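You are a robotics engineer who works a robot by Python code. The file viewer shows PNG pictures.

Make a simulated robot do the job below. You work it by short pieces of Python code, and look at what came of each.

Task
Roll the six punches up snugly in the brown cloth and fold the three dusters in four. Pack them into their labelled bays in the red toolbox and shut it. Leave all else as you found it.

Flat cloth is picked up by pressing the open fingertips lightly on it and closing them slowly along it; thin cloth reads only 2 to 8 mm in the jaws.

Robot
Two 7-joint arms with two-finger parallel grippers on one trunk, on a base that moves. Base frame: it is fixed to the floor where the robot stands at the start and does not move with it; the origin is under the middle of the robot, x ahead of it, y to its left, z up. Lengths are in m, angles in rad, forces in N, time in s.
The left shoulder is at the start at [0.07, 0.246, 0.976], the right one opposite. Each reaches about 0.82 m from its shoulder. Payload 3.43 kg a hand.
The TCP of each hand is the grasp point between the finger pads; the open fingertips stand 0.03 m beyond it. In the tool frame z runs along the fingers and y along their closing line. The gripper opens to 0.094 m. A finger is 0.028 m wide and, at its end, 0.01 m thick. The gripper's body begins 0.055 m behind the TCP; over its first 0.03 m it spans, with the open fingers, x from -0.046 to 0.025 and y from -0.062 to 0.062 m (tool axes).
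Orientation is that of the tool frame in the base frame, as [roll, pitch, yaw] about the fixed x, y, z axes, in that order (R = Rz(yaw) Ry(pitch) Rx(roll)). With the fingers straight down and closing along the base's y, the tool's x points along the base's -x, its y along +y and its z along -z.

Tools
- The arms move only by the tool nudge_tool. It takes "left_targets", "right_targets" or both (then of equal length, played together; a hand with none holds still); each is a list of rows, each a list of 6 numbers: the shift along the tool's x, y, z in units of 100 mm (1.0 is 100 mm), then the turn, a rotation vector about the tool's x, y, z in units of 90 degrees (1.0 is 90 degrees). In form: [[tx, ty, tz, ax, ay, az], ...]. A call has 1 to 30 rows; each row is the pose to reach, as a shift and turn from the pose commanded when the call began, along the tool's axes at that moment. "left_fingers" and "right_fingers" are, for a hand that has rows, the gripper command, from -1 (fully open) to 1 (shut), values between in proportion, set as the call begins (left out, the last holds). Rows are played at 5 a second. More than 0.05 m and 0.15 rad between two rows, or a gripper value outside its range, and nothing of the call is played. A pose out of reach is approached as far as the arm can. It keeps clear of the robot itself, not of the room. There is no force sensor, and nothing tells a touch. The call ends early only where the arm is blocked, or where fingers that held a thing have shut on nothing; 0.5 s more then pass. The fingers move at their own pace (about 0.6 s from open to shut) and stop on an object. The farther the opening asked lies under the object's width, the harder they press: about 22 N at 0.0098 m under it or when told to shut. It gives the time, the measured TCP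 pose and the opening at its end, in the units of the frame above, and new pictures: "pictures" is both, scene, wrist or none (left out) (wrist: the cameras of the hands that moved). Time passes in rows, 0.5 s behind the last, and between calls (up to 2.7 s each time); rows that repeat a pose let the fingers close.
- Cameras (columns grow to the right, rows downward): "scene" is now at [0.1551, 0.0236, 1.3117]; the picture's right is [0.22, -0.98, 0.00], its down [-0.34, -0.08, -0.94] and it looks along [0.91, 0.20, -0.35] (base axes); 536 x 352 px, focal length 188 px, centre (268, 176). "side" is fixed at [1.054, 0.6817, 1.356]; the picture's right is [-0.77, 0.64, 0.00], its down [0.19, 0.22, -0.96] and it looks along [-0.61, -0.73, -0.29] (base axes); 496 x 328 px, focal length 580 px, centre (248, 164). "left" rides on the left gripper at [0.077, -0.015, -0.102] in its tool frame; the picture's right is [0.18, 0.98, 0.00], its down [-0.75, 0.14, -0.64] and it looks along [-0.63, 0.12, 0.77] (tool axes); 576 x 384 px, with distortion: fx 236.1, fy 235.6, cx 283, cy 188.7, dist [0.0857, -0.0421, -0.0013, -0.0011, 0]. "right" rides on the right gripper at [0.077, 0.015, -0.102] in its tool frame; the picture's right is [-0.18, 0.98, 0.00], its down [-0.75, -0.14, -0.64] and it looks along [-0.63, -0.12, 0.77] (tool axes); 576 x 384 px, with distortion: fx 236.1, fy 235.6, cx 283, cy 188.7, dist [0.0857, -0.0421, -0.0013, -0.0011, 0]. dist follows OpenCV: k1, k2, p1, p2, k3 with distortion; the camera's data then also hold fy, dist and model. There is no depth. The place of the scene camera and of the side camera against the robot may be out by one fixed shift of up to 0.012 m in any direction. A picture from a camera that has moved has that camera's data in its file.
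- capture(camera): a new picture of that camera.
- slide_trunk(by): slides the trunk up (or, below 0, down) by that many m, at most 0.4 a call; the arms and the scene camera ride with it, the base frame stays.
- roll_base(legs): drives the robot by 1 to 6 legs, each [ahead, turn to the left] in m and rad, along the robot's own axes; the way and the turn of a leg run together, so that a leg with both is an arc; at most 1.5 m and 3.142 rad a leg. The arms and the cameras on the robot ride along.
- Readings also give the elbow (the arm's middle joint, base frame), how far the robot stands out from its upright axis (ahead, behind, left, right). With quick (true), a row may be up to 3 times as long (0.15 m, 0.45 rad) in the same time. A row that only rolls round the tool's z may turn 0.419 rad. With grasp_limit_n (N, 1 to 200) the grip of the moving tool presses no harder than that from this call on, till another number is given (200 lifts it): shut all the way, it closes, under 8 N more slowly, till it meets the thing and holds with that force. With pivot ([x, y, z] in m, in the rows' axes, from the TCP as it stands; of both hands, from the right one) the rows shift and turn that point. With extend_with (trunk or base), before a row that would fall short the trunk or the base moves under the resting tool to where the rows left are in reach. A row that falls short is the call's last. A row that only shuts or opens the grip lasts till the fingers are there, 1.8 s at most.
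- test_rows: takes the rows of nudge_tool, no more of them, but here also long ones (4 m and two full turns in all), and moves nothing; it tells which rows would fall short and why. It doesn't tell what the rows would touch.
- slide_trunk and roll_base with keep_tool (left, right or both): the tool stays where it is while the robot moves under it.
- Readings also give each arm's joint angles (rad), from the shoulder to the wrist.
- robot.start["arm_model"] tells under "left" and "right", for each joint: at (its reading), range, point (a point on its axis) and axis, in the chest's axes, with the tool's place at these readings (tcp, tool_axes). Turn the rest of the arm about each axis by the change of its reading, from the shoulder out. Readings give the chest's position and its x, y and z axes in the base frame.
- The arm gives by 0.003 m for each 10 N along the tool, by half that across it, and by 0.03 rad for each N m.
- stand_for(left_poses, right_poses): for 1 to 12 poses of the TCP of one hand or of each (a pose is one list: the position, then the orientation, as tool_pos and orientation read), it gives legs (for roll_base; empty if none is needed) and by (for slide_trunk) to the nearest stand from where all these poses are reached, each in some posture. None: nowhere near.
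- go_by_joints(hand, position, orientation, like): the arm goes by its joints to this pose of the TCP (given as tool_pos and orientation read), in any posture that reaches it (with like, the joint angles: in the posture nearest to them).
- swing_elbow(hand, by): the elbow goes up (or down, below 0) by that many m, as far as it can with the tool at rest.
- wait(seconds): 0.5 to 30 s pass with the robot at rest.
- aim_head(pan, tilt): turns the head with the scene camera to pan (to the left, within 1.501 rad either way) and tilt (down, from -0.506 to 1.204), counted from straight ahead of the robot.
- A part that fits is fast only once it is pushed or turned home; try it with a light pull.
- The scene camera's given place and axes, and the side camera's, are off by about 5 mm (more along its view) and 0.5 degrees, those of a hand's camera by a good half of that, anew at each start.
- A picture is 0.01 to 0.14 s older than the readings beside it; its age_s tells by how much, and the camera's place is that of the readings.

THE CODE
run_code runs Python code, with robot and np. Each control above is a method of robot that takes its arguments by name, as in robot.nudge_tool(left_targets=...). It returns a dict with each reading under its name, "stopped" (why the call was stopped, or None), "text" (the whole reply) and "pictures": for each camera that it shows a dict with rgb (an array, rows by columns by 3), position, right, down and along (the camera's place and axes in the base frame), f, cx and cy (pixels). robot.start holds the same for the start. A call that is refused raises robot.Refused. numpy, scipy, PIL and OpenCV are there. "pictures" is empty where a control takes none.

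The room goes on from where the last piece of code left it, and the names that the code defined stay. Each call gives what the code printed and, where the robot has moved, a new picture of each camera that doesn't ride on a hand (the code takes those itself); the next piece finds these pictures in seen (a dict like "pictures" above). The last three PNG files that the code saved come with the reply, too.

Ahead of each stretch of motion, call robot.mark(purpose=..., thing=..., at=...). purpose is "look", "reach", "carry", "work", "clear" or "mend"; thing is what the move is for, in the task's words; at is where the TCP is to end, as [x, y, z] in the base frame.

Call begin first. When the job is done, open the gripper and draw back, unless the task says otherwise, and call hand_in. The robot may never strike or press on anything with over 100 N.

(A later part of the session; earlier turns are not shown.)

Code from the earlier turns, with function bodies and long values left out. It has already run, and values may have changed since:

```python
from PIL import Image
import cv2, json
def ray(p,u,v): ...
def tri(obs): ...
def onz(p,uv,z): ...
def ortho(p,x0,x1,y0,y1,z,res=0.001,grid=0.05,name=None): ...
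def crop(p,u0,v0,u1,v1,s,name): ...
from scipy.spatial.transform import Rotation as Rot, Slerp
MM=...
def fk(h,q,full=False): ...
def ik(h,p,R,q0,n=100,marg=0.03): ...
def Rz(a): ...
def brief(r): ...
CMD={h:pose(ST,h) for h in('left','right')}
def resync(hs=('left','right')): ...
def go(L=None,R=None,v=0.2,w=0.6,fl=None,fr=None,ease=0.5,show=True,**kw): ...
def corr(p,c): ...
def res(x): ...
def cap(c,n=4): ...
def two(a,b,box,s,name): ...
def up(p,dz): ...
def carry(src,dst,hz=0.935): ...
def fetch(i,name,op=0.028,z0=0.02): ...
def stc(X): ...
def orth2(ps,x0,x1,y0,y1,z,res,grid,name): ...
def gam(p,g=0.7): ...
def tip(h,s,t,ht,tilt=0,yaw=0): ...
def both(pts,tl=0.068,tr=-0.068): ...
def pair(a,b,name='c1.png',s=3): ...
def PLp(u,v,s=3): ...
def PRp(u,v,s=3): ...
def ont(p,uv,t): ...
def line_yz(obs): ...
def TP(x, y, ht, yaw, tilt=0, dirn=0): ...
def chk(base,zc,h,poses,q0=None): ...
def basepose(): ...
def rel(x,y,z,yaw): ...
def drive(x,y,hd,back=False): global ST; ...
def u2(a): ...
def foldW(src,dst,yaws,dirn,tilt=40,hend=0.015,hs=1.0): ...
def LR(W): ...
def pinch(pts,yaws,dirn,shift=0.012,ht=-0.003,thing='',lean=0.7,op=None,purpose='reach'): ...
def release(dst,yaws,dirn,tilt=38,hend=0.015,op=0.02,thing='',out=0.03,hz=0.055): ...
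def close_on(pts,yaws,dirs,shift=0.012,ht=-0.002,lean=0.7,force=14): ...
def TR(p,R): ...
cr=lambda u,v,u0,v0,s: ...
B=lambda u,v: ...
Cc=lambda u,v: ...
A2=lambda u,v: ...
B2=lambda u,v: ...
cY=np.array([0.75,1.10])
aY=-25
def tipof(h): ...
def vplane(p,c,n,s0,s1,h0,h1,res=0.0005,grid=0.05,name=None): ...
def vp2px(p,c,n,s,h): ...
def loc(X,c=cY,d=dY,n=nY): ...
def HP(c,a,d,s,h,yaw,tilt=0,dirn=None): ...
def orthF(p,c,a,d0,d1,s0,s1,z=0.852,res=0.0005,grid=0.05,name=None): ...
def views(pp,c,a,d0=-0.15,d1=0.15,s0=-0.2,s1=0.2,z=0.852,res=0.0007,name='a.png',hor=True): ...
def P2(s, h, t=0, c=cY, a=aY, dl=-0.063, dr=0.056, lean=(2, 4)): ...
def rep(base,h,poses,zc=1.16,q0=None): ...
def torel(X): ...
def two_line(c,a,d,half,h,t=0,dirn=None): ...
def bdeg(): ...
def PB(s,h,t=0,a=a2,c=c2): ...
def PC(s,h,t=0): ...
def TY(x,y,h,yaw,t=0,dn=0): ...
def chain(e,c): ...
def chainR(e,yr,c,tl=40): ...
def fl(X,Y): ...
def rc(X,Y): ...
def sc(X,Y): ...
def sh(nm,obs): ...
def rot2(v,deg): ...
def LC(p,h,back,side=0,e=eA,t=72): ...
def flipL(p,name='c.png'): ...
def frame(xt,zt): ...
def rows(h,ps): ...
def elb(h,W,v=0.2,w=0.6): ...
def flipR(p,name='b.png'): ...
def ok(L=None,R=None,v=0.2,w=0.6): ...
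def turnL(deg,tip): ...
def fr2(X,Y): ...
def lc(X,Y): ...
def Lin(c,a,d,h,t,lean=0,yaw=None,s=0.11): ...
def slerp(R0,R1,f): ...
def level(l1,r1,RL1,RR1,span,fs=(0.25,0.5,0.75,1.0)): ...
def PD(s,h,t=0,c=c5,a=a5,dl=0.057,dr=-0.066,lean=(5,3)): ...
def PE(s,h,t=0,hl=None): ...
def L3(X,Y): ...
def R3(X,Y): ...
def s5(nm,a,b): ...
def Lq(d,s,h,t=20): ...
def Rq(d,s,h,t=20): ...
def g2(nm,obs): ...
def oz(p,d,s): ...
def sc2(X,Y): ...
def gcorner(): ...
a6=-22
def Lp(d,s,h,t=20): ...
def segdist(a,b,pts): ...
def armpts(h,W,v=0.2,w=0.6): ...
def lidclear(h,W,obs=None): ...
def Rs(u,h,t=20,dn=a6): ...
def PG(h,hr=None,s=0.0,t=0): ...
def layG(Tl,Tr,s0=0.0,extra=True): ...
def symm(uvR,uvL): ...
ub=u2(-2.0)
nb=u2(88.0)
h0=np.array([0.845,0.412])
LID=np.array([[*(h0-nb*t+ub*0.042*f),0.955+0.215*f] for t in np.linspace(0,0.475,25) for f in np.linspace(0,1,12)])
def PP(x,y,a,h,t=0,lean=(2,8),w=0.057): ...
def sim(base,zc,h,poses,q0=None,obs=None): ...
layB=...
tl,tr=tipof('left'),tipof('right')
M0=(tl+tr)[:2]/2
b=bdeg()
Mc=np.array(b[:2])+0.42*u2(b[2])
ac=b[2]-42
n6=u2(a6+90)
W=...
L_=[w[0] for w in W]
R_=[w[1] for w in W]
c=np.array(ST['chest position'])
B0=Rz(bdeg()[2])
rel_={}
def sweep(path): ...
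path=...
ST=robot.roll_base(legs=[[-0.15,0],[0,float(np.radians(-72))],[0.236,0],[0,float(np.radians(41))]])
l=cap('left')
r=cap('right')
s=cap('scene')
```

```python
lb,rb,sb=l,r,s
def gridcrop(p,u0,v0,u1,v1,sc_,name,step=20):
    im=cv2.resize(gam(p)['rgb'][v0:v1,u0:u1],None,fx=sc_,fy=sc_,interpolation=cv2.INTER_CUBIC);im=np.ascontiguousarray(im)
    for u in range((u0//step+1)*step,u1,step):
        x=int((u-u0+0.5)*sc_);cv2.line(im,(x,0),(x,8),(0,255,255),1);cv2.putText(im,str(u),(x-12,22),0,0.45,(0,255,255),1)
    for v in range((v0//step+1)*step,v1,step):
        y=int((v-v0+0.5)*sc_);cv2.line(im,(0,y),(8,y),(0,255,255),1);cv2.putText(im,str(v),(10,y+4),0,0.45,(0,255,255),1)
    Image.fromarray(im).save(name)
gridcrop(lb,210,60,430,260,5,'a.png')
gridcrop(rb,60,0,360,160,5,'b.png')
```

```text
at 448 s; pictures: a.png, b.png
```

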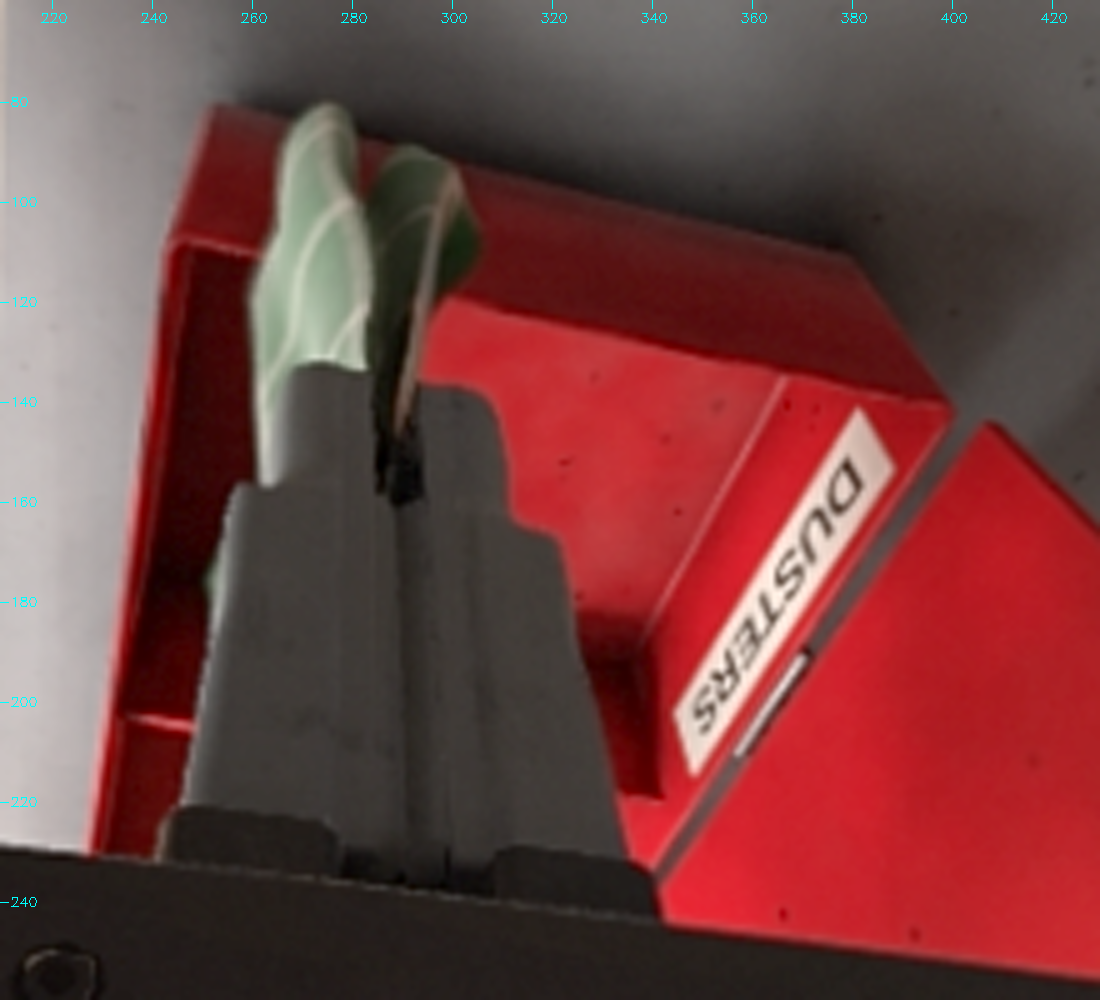

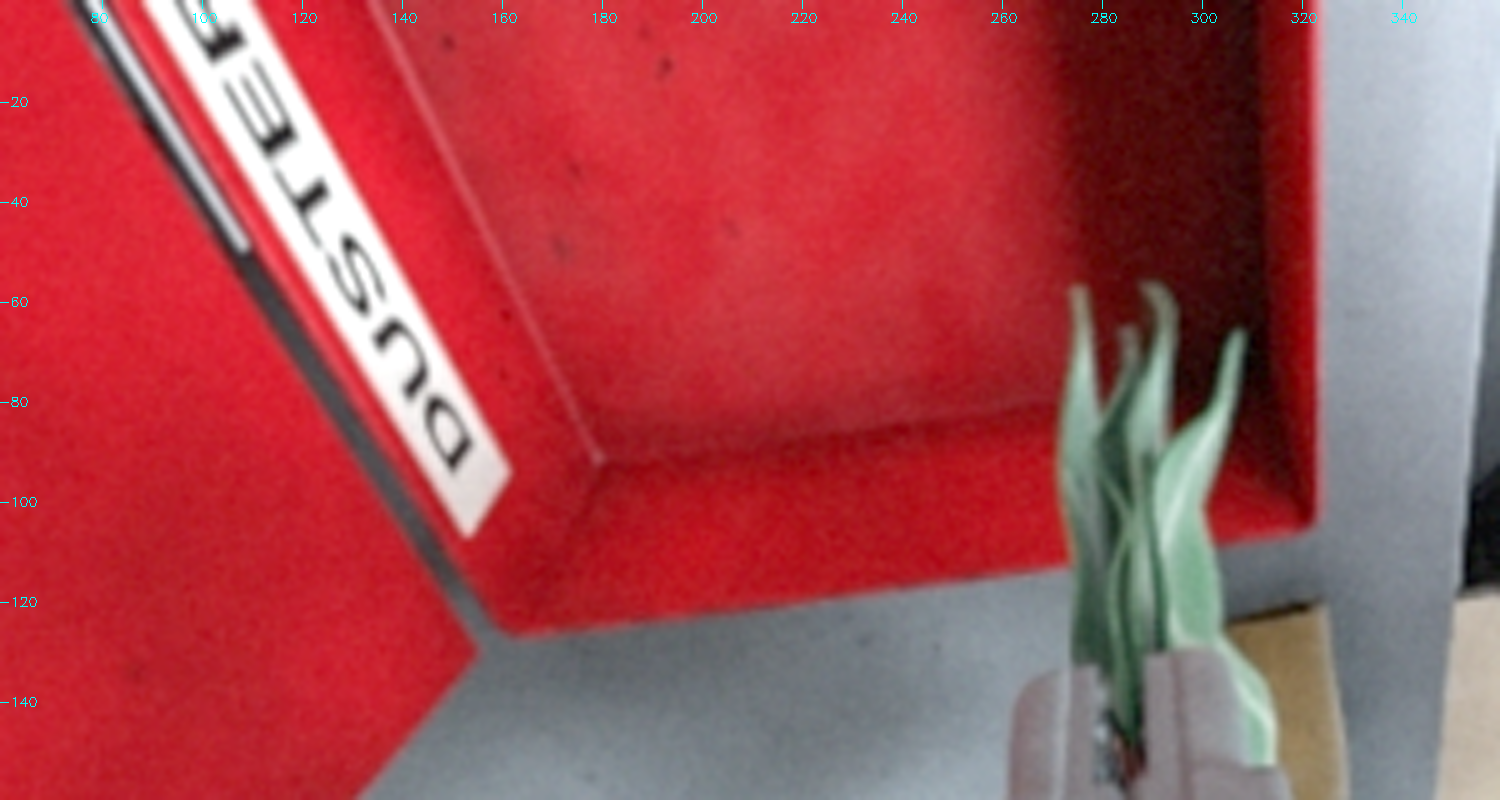

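```python
A=lambda x,y:(lb,(210+x/5-0.5,60+y/5-0.5));Bq=lambda x,y:(rb,(60+x/5-0.5,0+y/5-0.5));Sx=lambda x,y:(sb,(x/3-0.5,y/3-0.5))
print('rim BL',tri([A(954,408),Bq(506,638)]))
print('rim FL',tri([A(166,238),Bq(1320,527)]))
print('lid bottom-left',tri([A(990,422),Bq(480,653)]))
print('label corner1',tri([A(861,406),Bq(513,471)]),tri([A(895,466),Bq(468,539)]))
print('floor BL (z=.855)',onz(*Bq(600,462),0.855),onz(*A(637,643),0.855),onz(*A(784,376),0.855))
print('outer bottom',onz(*A(213,106),0.85),onz(*A(848,253),0.85))
for z in (0.92,0.93,0.94,0.95):print(z,'divider',onz(*A(125,718),z).round(3),onz(*A(662,799),z).round(3),'rim',onz(*A(187,245),z).round(3))
print('lid top-left',onz(lb,(858/1.5,473/1.5),1.17))
# hanging corners of the duster
print('cloth',ray(*A(330,103))[1],ray(*A(405,146))[1])
```

```text
rim BL (array([0.8374, 0.4127, 0.9501]), [0.0001, 0.0001])
rim FL (array([0.6207, 0.4188, 0.9509]), [0.0, 0.0])
lid bottom-left (array([0.8443, 0.4133, 0.9553]), [0.001, 0.001])
label corner1 (array([0.8355, 0.3883, 0.9079]), [0.0009, 0.0009]) (array([0.8356, 0.3885, 0.9428]), [0.0001, 0.0001])
floor BL (z=.855) [0.83624962 0.41131769 0.855     ] [0.8283118  0.23591896 0.855     ] [0.83436456 0.36856098 0.855     ]
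outer bottom [0.62284307 0.41775129 0.85      ] [0.83757391 0.41288531 0.85      ]
0.92 divider [0.619 0.213 0.92 ] [0.837 0.209 0.92 ] rim [0.624 0.404 0.92 ]
0.93 divider [0.619 0.223 0.93 ] [0.831 0.22  0.93 ] rim [0.625 0.409 0.93 ]
0.94 divider [0.62  0.234 0.94 ] [0.825 0.231 0.94 ] rim [0.625 0.413 0.94 ]
0.95 divider [0.621 0.244 0.95 ] [0.819 0.241 0.95 ] rim [0.626 0.418 0.95 ]
lid top-left [0.89279071 0.40719281 1.17      ]
Traceback (most recent call last):
  File "code180", line 11, in <module>
    print('cloth',ray(*A(330,103))[1],ray(*A(405,146))[1])
                  ~~~^^^^^^^^^^^^^
TypeError: ray() missing 1 required positional argument: 'v'
at 448 s; pictures: none, as the robot has not moved
```

```python
aB=-91.6;dB=u2(aB);nB=u2(aB+90)
def PBy(x,h,t=0,y=0.322,lean=(2,5)):
    return PP(x,y-0.028*(x-0.727),aB,h,t,lean)
W=[PP(0.735,0.345,-90.5,0.262,4,(2,7)),PBy(0.785,0.235,10,lean=(2,6)),PBy(0.80,0.143,14)]
L_=[w[0] for w in W];R_=[w[1] for w in W]
lay=[(0.778,0.12,14),(0.754,0.10,13),(0.718,0.063,10),(0.688,0.035,4),(0.675,0.023,0)]
W2=[PBy(*a) for a in lay]
ok(L=L_+[w[0] for w in W2],R=R_+[w[1] for w in W2],v=0.1,w=0.4)
cl=np.r_[lidclear('right',R_),lidclear('left',L_)];print(cl);assert cl.min()>0.012
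robot.mark(purpose='carry',thing='green duster',at=[float(x) for x in W2[-1][0][0]])
go(L=L_,R=R_,v=[0.1,0.09,0.07],w=0.4)
l=cap('left'); r=cap('right'); s=cap('scene')
Image.fromarray(np.hstack([gam(l)['rgb'],gam(r)['rgb']])).resize((1728,576),Image.BICUBIC).save('pp.png')
crop(gam(s),220,70,400,220,6,'s.png')
```

```text
[0.407 0.096 0.021 0.075 0.25  0.091 0.023 0.086]
t451.9 left [0.795  0.3784 1.0235] err mm [ 0.6  0.2 -0.1] deg [-0.2  0.   0.1] open 0.0038 elb [0.837, 0.703, 1.281] rows 18
t451.9 right [0.7919 0.2607 1.0231] err mm [ 0.8  0.1 -0.4] deg [-0.   0.3  0.1] open 0.0042 elb [0.412, 0.272, 1.219] rows 18
at 452 s; pictures: scene, side, pp.png, s.png
```

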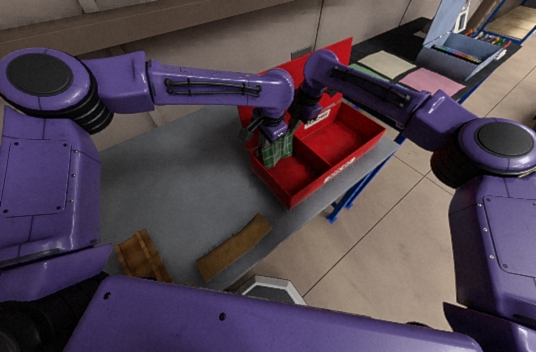

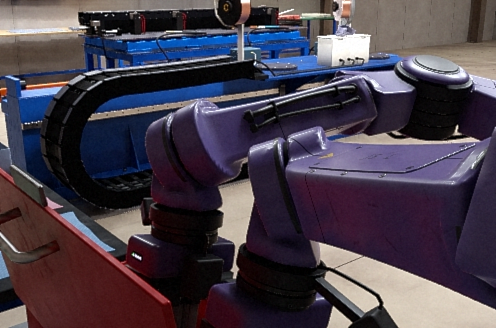

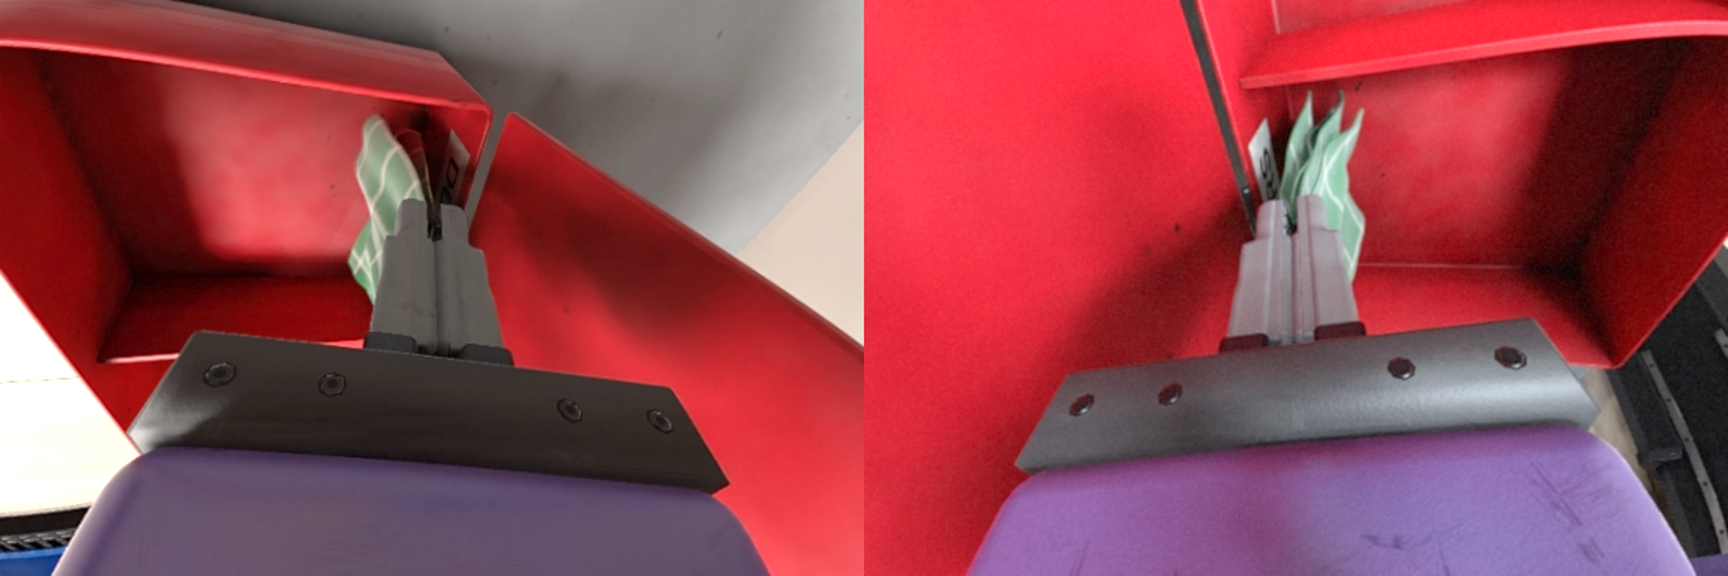

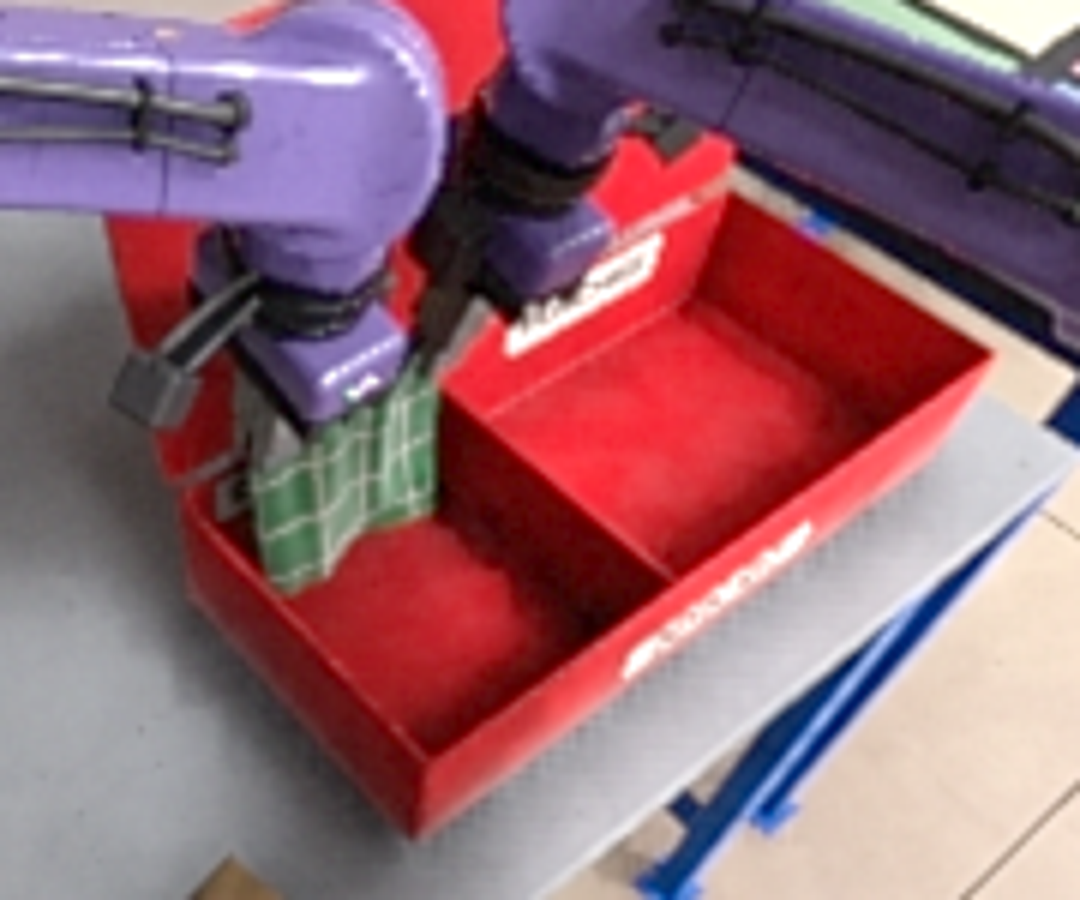

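```python
L_=[w[0] for w in W2];R_=[w[1] for w in W2]
ok(L=L_,R=R_,v=0.06,w=0.4)
go(L=L_,R=R_,v=0.06,w=0.4)
l=cap('left'); r=cap('right'); s=cap('scene')
Image.fromarray(np.hstack([gam(l)['rgb'],gam(r)['rgb']])).resize((1728,576),Image.BICUBIC).save('pp.png')
crop(gam(s),220,90,370,220,7,'s.png')
```

```text
t456.3 left [0.6771 0.3817 0.9039] err mm [ 0.5  0.2 -0.6] deg [-0.1  0.1 -0.1] open 0.0038 elb [0.831, 0.659, 1.22] rows 17
t456.3 right [0.6737 0.2647 0.9043] err mm [ 0.4  0.8 -0.1] deg [-0.   0.1 -0.1] open 0.0042 elb [0.353, 0.235, 1.194] rows 17
at 456 s; pictures: scene, side, pp.png, s.png
```

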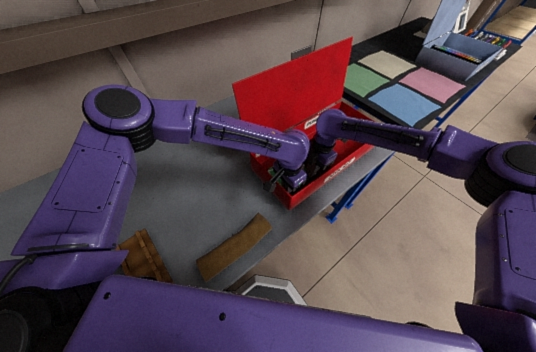

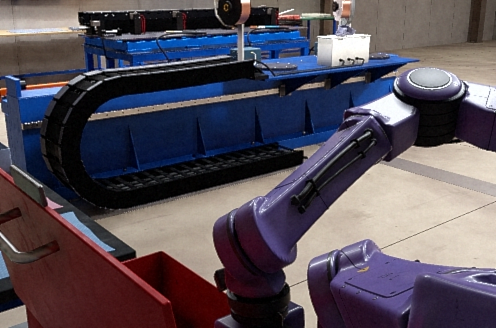

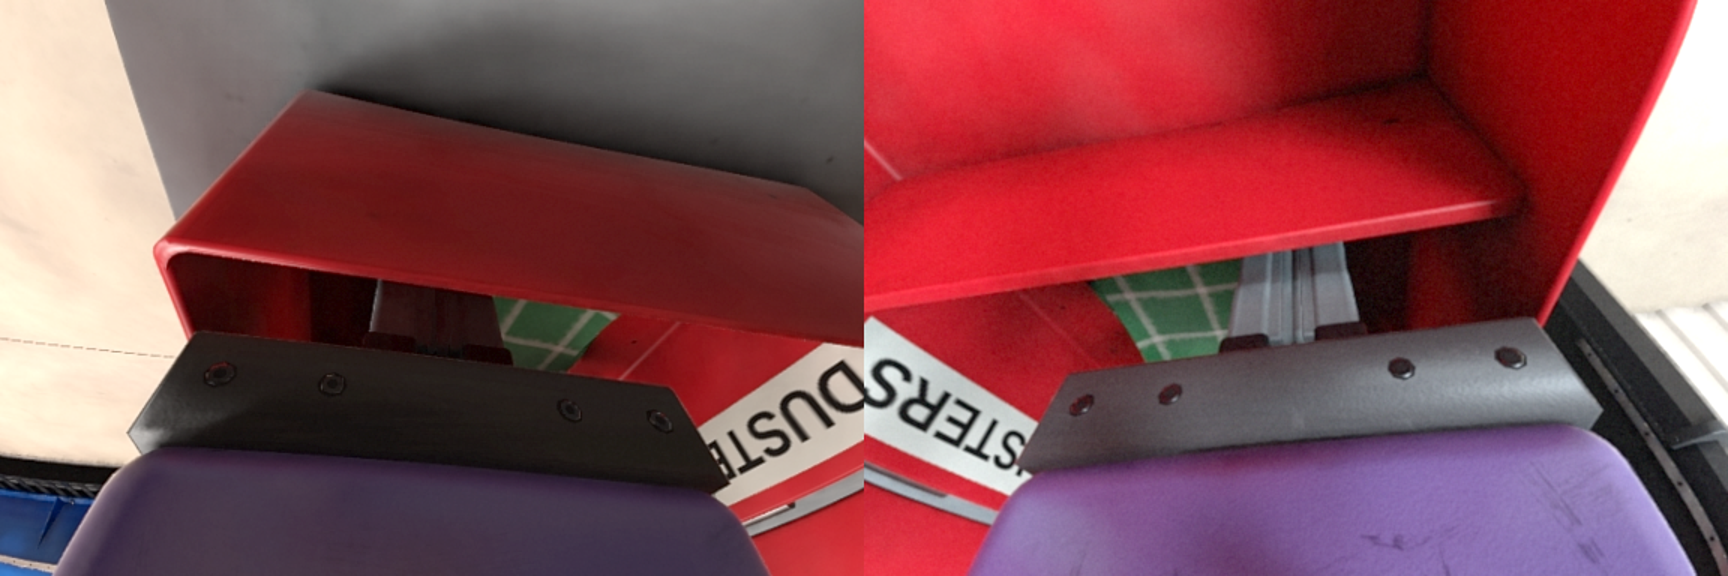

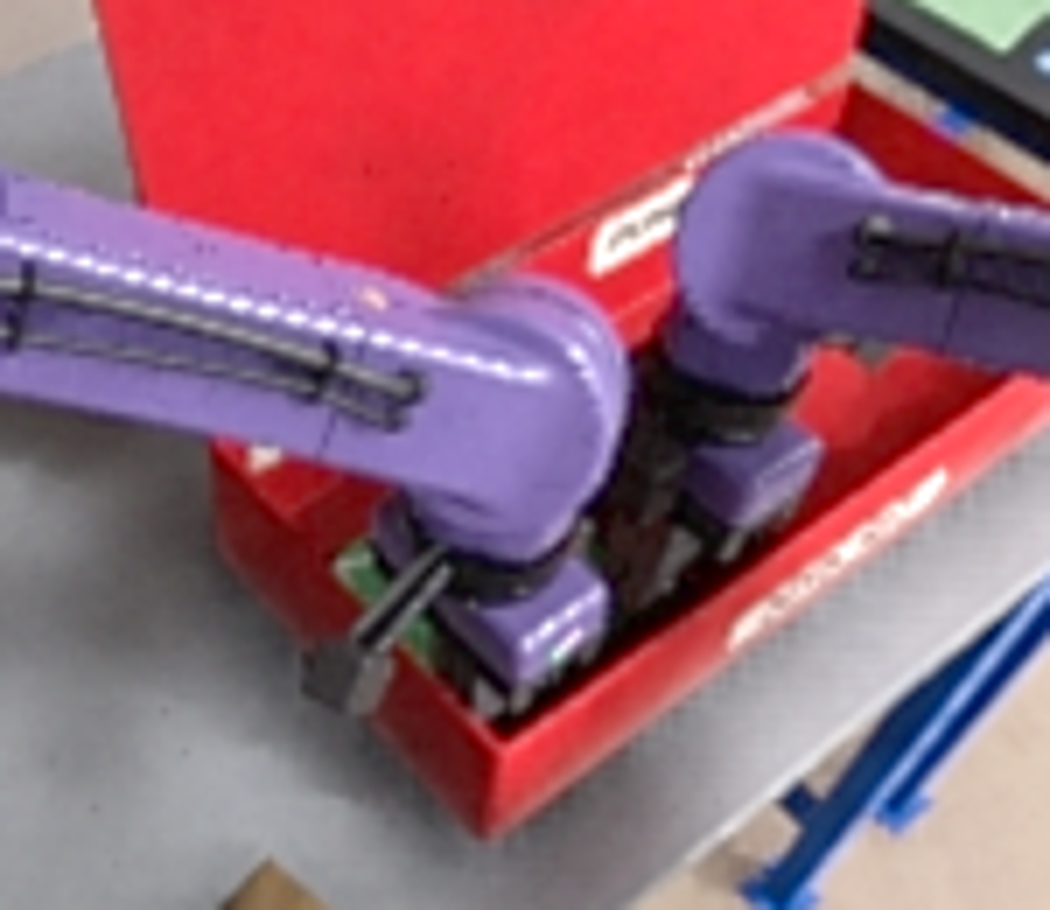

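```python
print(onz(l,(615/1.5,317/1.5),0.858),onz(l,(570/1.5,370/1.5),0.858),onz(r,((1090-864)/1.5,283/1.5),0.858))
W3=[PBy(0.672,0.023),PBy(0.656,0.023),PBy(0.656,0.07),PBy(0.675,0.17,y=0.325)]
L_=[w[0] for w in W3];R_=[w[1] for w in W3]
ok(L=L_,R=R_,v=0.06)
robot.mark(purpose='clear',thing='green duster',at=[float(x) for x in L_[-1][0]])
go(L=L_,R=R_,v=[0.006,0.03,0.06,0.12],fl=0.016,fr=0.016,ease=0.3)
l=cap('left'); r=cap('right'); s=cap('scene')
Image.fromarray(np.hstack([gam(l)['rgb'],gam(r)['rgb']])).resize((1728,576),Image.BICUBIC).save('pp.png')
crop(gam(s),220,90,370,220,7,'s.png')
```

```text
[0.79701528 0.32529316 0.858     ] [0.79414023 0.27012662 0.858     ] [0.79088951 0.29183034 0.858     ]
t460.3 left [0.6771 0.3846 1.0519] err mm [0.5 0.1 0.4] deg [-0.1  0.1 -0.1] open 0.016 elb [0.824, 0.69, 1.29] rows 16
t460.3 right [0.6734 0.2676 1.0514] err mm [0.1 0.7 0. ] deg [-0.   0.1 -0.1] open 0.016 elb [0.338, 0.247, 1.264] rows 16
at 460 s; pictures: scene, side, pp.png, s.png
```

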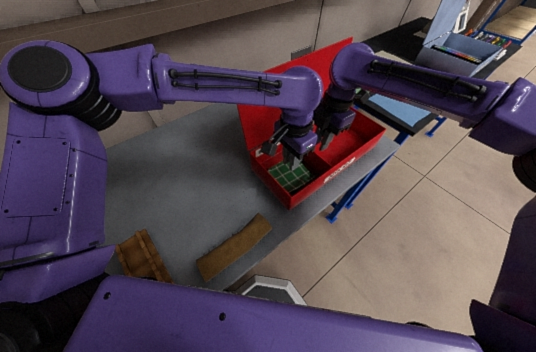

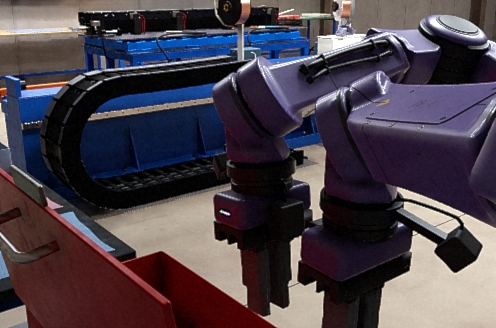

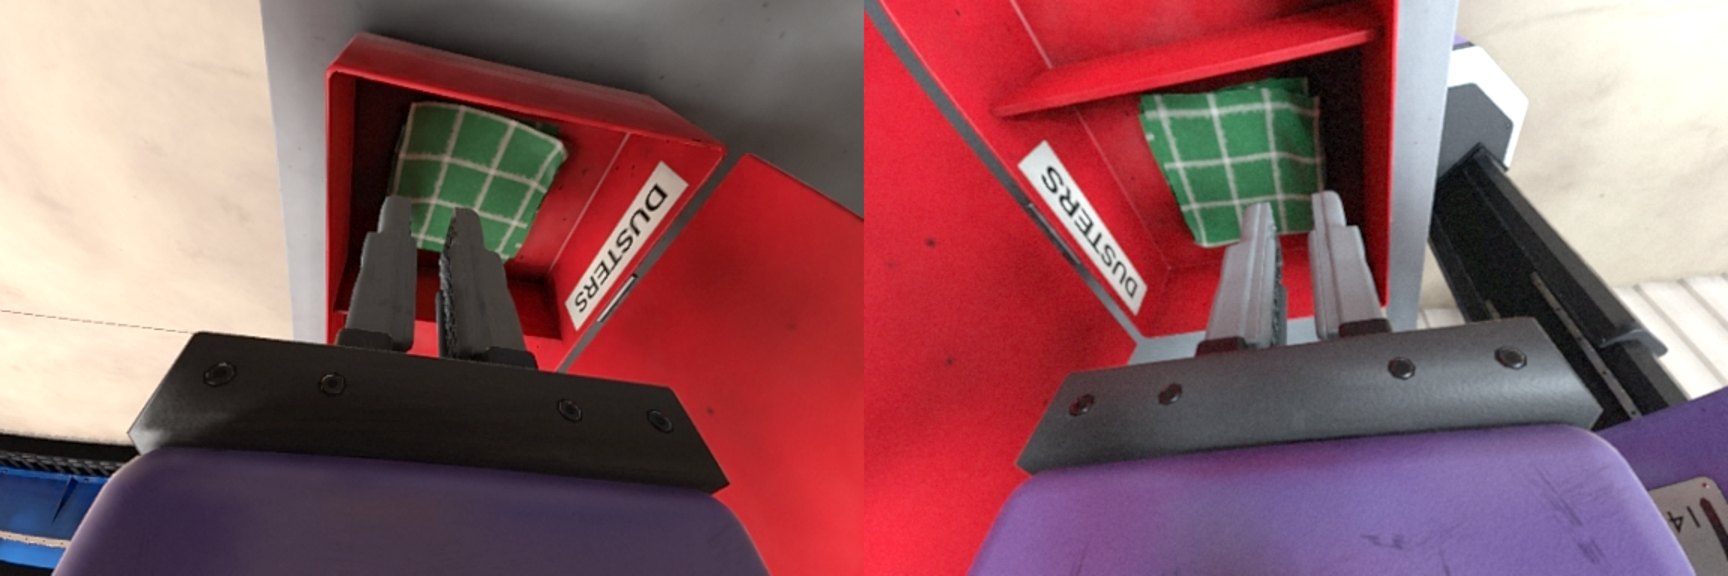

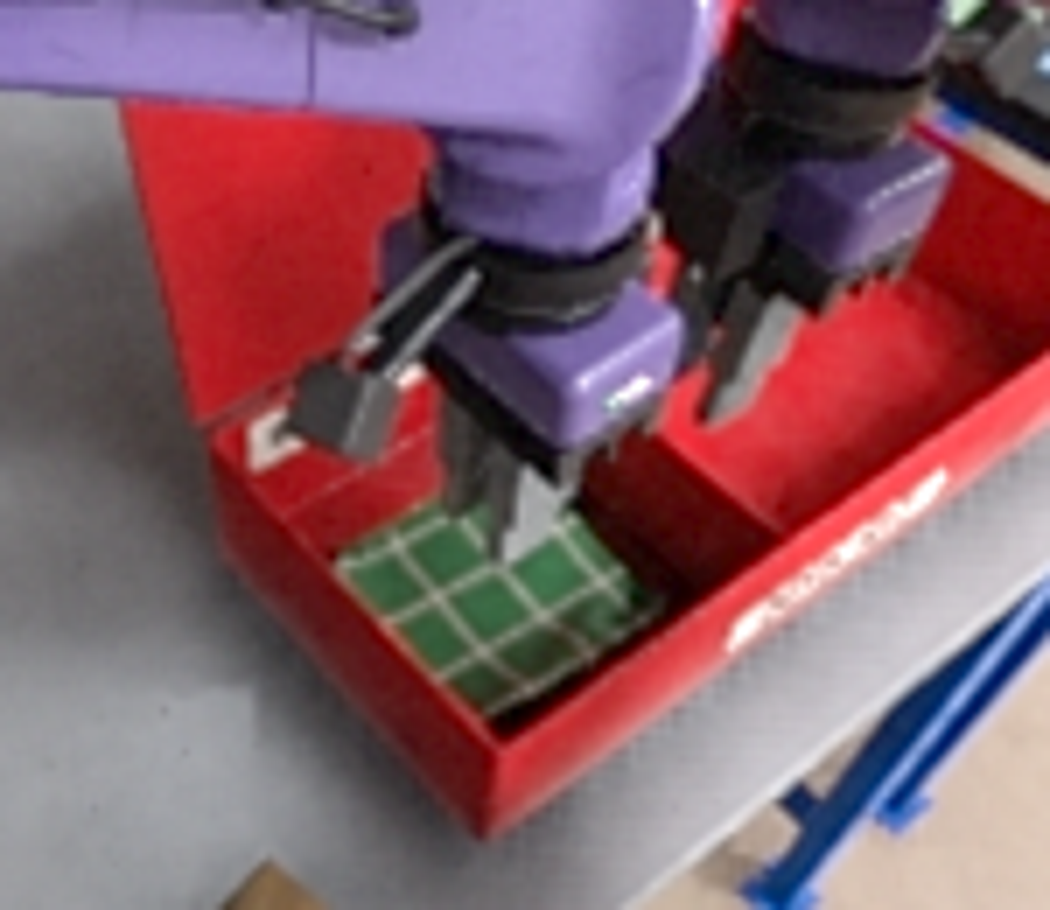

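```python
lg,rg,sg=l,r,s
Image.fromarray(np.hstack([ortho(gam(p),0.61,0.85,0.20,0.43,0.862,0.0004) for p in (lg,rg,sg)])).save('a.png')
gridcrop(lg,240,50,400,190,7,'b.png');gridcrop(rg,160,40,330,180,7,'c.png')
```

```text
at 460 s; pictures: a.png, b.png, c.png
```

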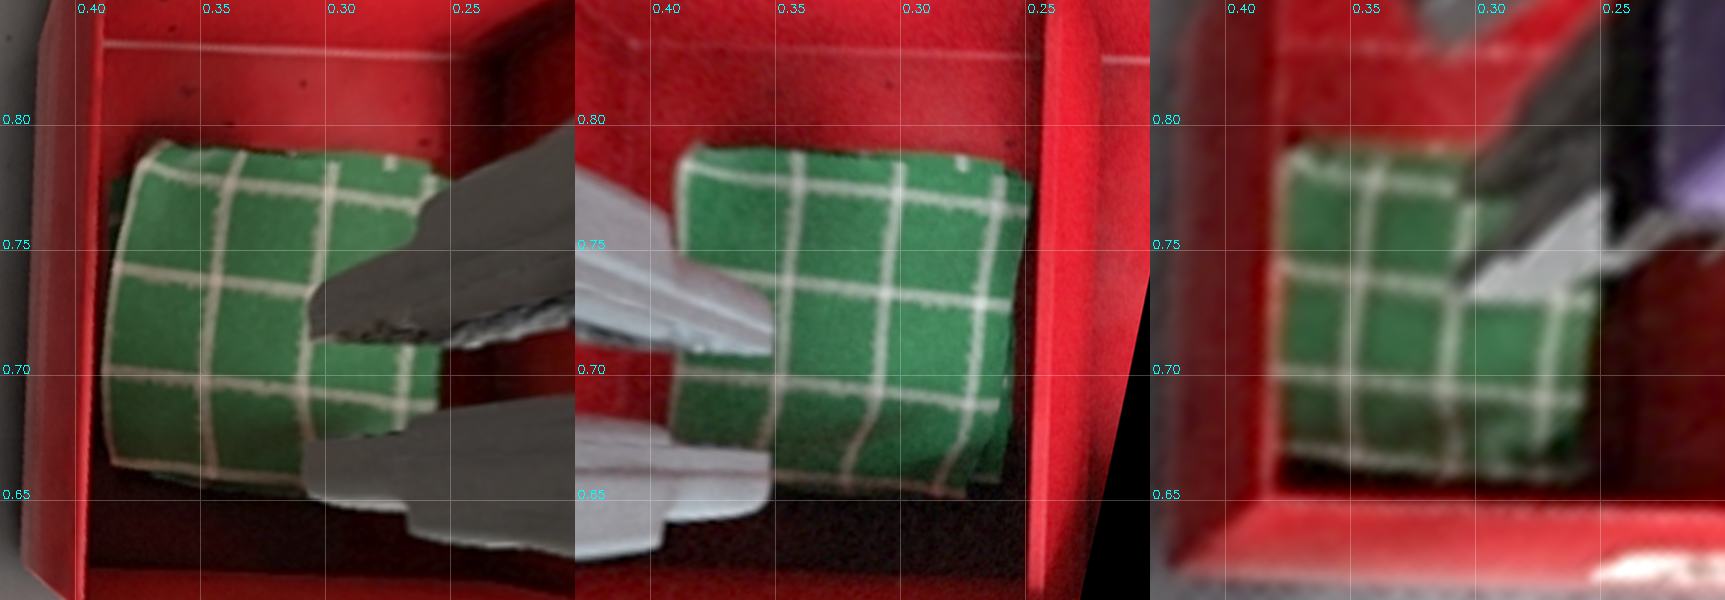

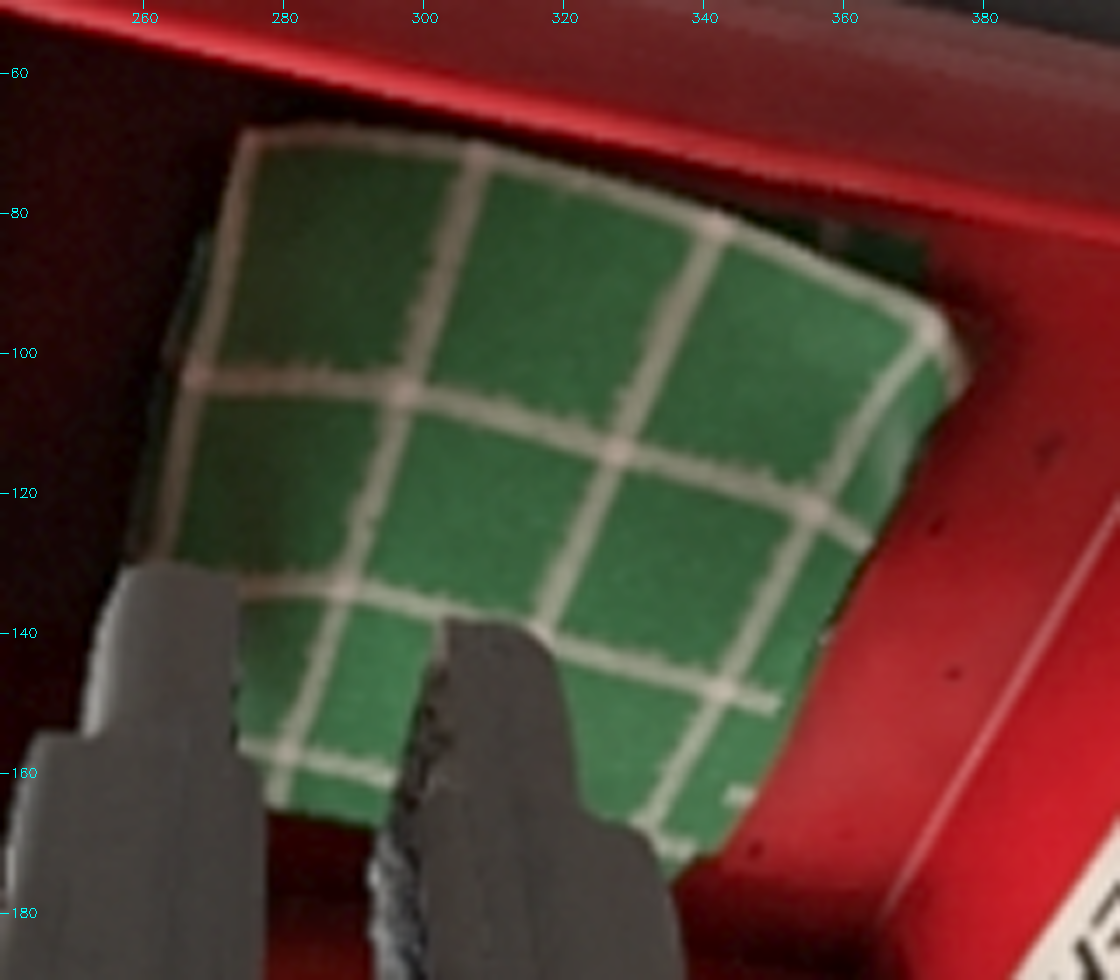

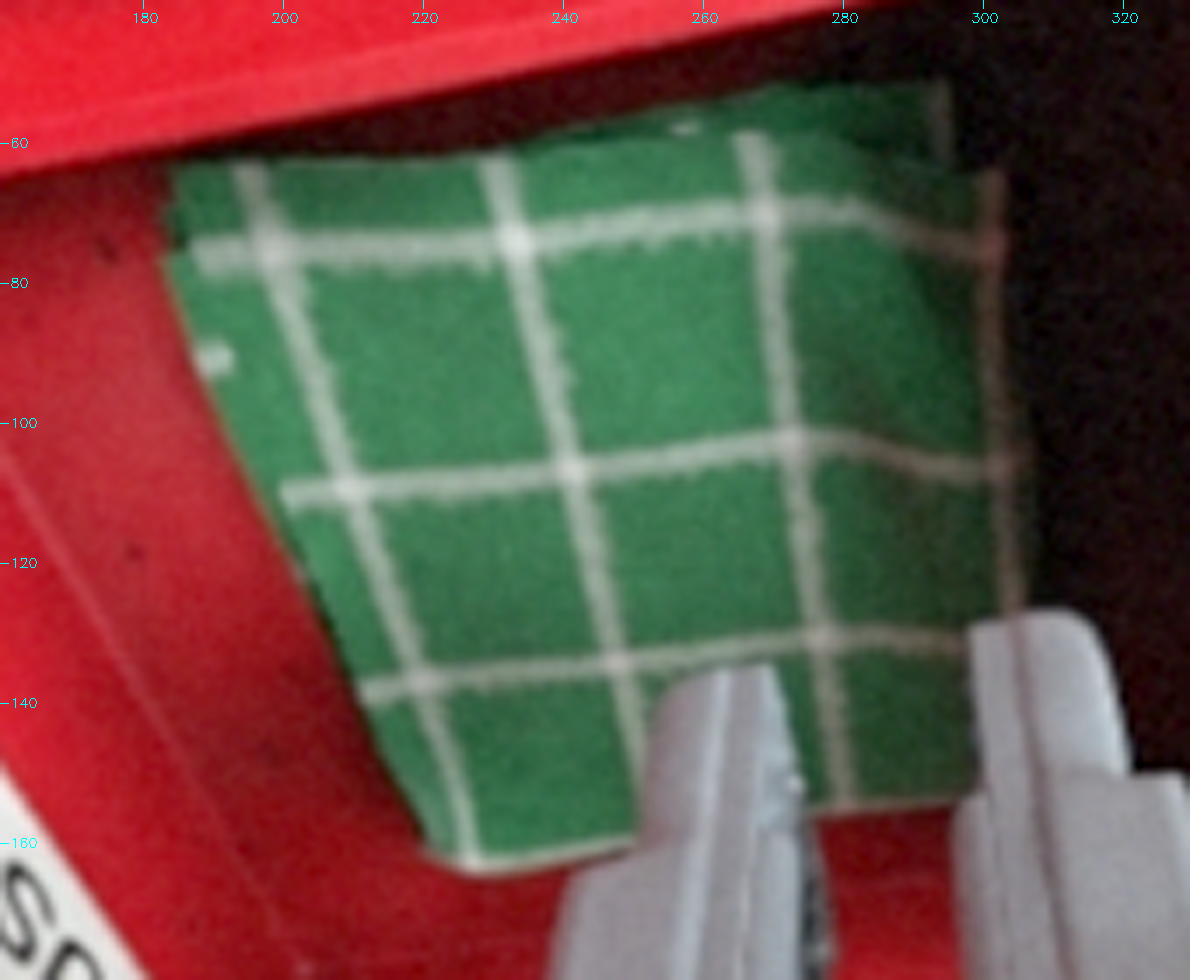

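```python
def sweep2(path,poses=None):
    c=np.array(ST['chest position']);B0=Rz(bdeg()[2]);rl={}
    for h in('left','right'):
        if poses is None: q=np.array(ST[h+'_joint angles']);p,R=CMD[h]
        else: q=sim(bdeg(),c[2],h,poses[h])[2][-1];p,R=poses[h][-1]
        rl[h]=(fk(h,q,True)[2],B0.T@(p-c),B0.T@R)
    out=[]
    for x,y,hd in path:
        B=Rz(hd);cc=np.array([x,y,c[2]]);row=[]
        for h in rl:
            pts,p,R=rl[h];pts=pts@B.T+cc;p=B@p+cc;R=B@R
            row+=[segdist(pts[1],pts[3],LID)-0.065,segdist(pts[3],pts[5],LID)-0.045,segdist(pts[5],p-0.06*R[:,2],LID)-0.065,segdist(p+R@[0.06,0,-0.11],p+R@[0.08,0,-0.1],LID)-0.025,segdist(p,p+[0,0,-0.16],LID)-0.03]
        row.append(1.496-(rl['left'][0][3]@B.T+cc)[1]-0.065)
        out.append(row)
    return np.array(out).min(0).round(3)
b=bdeg();hY=28.0
MY=cY+0.003*u2(aY)-0.10*u2(aY+90);print(MY)
Mr=Rz(b[2]-hY)[:2,:2]@(MY-b[:2])+b[:2];ar=aY+b[2]-hY;print(Mr,ar)
W=[PP(*Mr,ar,0.15,0,(2,5),0.06)]
L_=[w[0] for w in W];R_=[w[1] for w in W]
ok(L=L_,R=R_);cl=sweep2([(b[0],b[1],a) for a in np.linspace(b[2],hY,25)],{'left':L_,'right':R_});print(cl,lidclear('left',L_),lidclear('right',R_));assert cl.min()>0.03
robot.mark(purpose='reach',thing='yellow duster',at=[0.65,1.035,0.885])
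go(L=L_,R=R_,v=0.16,fl=0.05,fr=0.05)
ST=robot.roll_base(legs=[[0,float(np.radians(hY-bdeg()[2]))]]);resync();brief(ST)
l=cap('left'); r=cap('right'); s=cap('scene')
views([l,r,s],cY,aY,-0.11,0.12,-0.16,0.07,0.858,0.0004,'a.png')
Image.fromarray(np.hstack([gam(l)['rgb'],gam(r)['rgb']])).resize((1728,576),Image.BICUBIC).save('pp.png')
```

```text
[0.7104571  1.00810137]
[0.74156887 0.47556446] -100.38360965731908
[0.38  0.149 0.106 0.194 0.123 0.133 0.085 0.044 0.043 0.061 0.19 ] [0.249 0.143 0.097 0.169] [0.417 0.122 0.075 0.133]
t462.6 left [0.7531 0.5361 1.031 ] err mm [ 0.5  0.5 -0.5] deg [0.1 0.3 0.2] open 0.0499 elb [0.882, 0.851, 1.26] rows 8
t462.6 right [0.7315 0.4146 1.0311] err mm [ 1.2  0.6 -0.3] deg [ 0.2 -0.   0.1] open 0.0502 elb [0.413, 0.296, 1.278] rows 8
t 466.4 stopped None base [0.3786, 0.7231, 0.489] chest [0.3794, 0.722, 1.1623]
  left [0.6536, 1.0369, 1.0317] [-3.138, 0.035, 2.709] open 0.0499 q [2.136, 0.904, 1.182, 2.213, -0.757, -1.67, 0.801] elb [0.381, 1.241, 1.26]
  right [0.7655, 0.9843, 1.0315] [3.142, 0.091, -0.435] open 0.0502 q [2.016, 0.157, 1.229, 1.506, -0.565, -1.56, -0.559] elb [0.8, 0.647, 1.278]
at 466 s; pictures: scene, side, a.png, pp.png
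```

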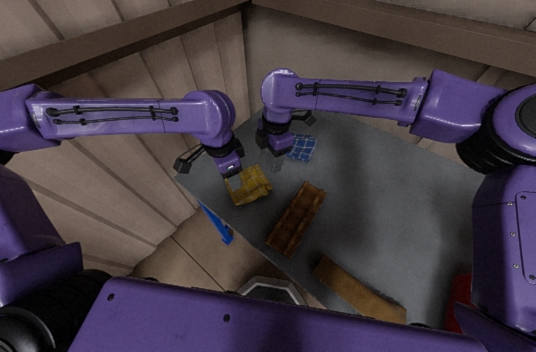

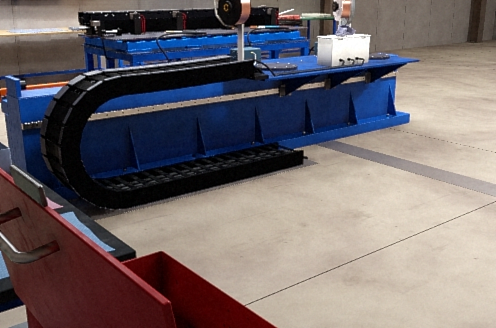

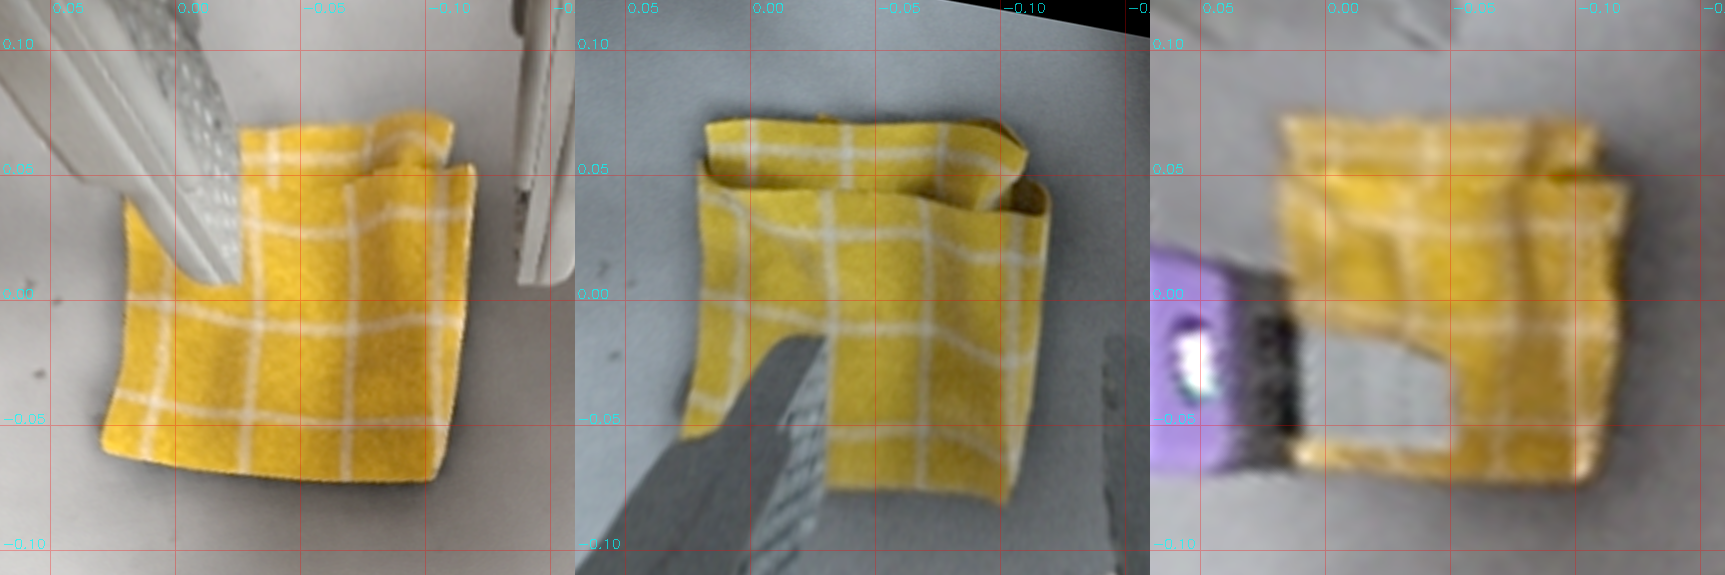

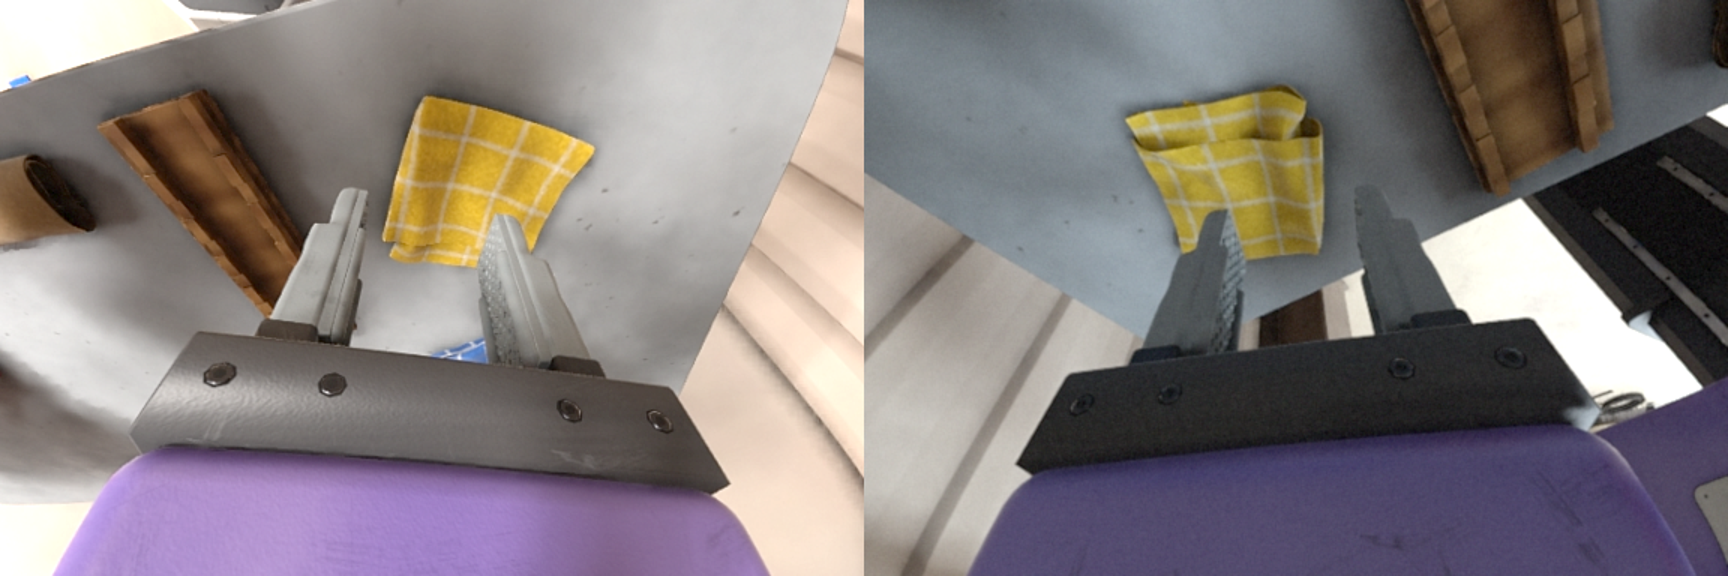

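```python
pL=cY-0.066*u2(aY)-0.0935*u2(aY+90);pR=cY+0.046*u2(aY)-0.1045*u2(aY+90)
MY=(pL+pR)/2;aYg=np.degrees(np.arctan2(*(pR-pL)[::-1]));wY=np.linalg.norm(pR-pL)/2;print(MY,aYg,wY)
PY=lambda h,s=0,t=0:PP(*(MY+s*u2(aYg+90)),aYg,h,t,(2,5),wY)
W=[PY(0.03),PY(0.008),PY(0.0012)]
L_=[w[0] for w in W];R_=[w[1] for w in W];ok(L=L_,R=R_)
robot.mark(purpose='reach',thing='yellow duster',at=[float(x) for x in L_[-1][0]])
go(L=L_,R=R_,v=[0.12,0.04,0.012],fl=0.041,fr=0.041,ease=0.4)
l=cap('left'); r=cap('right')
pair(l,r,'pp.png')
```

```text
[0.69909771 1.01450171] -30.609274446445895 0.056269441084837536
t469.3 left [0.6497 1.0439 0.8831] err mm [-0.1  0.2  0.4] deg [0.  0.1 0.1] open 0.0413 elb [0.406, 1.25, 1.193] rows 13
t469.3 right [0.7499 0.9848 0.8846] err mm [0.1 0.3 2. ] deg [ 0.1 -0.1 -0.1] open 0.04 elb [0.808, 0.674, 1.214] rows 13
at 469 s; pictures: scene, side, pp.png
```

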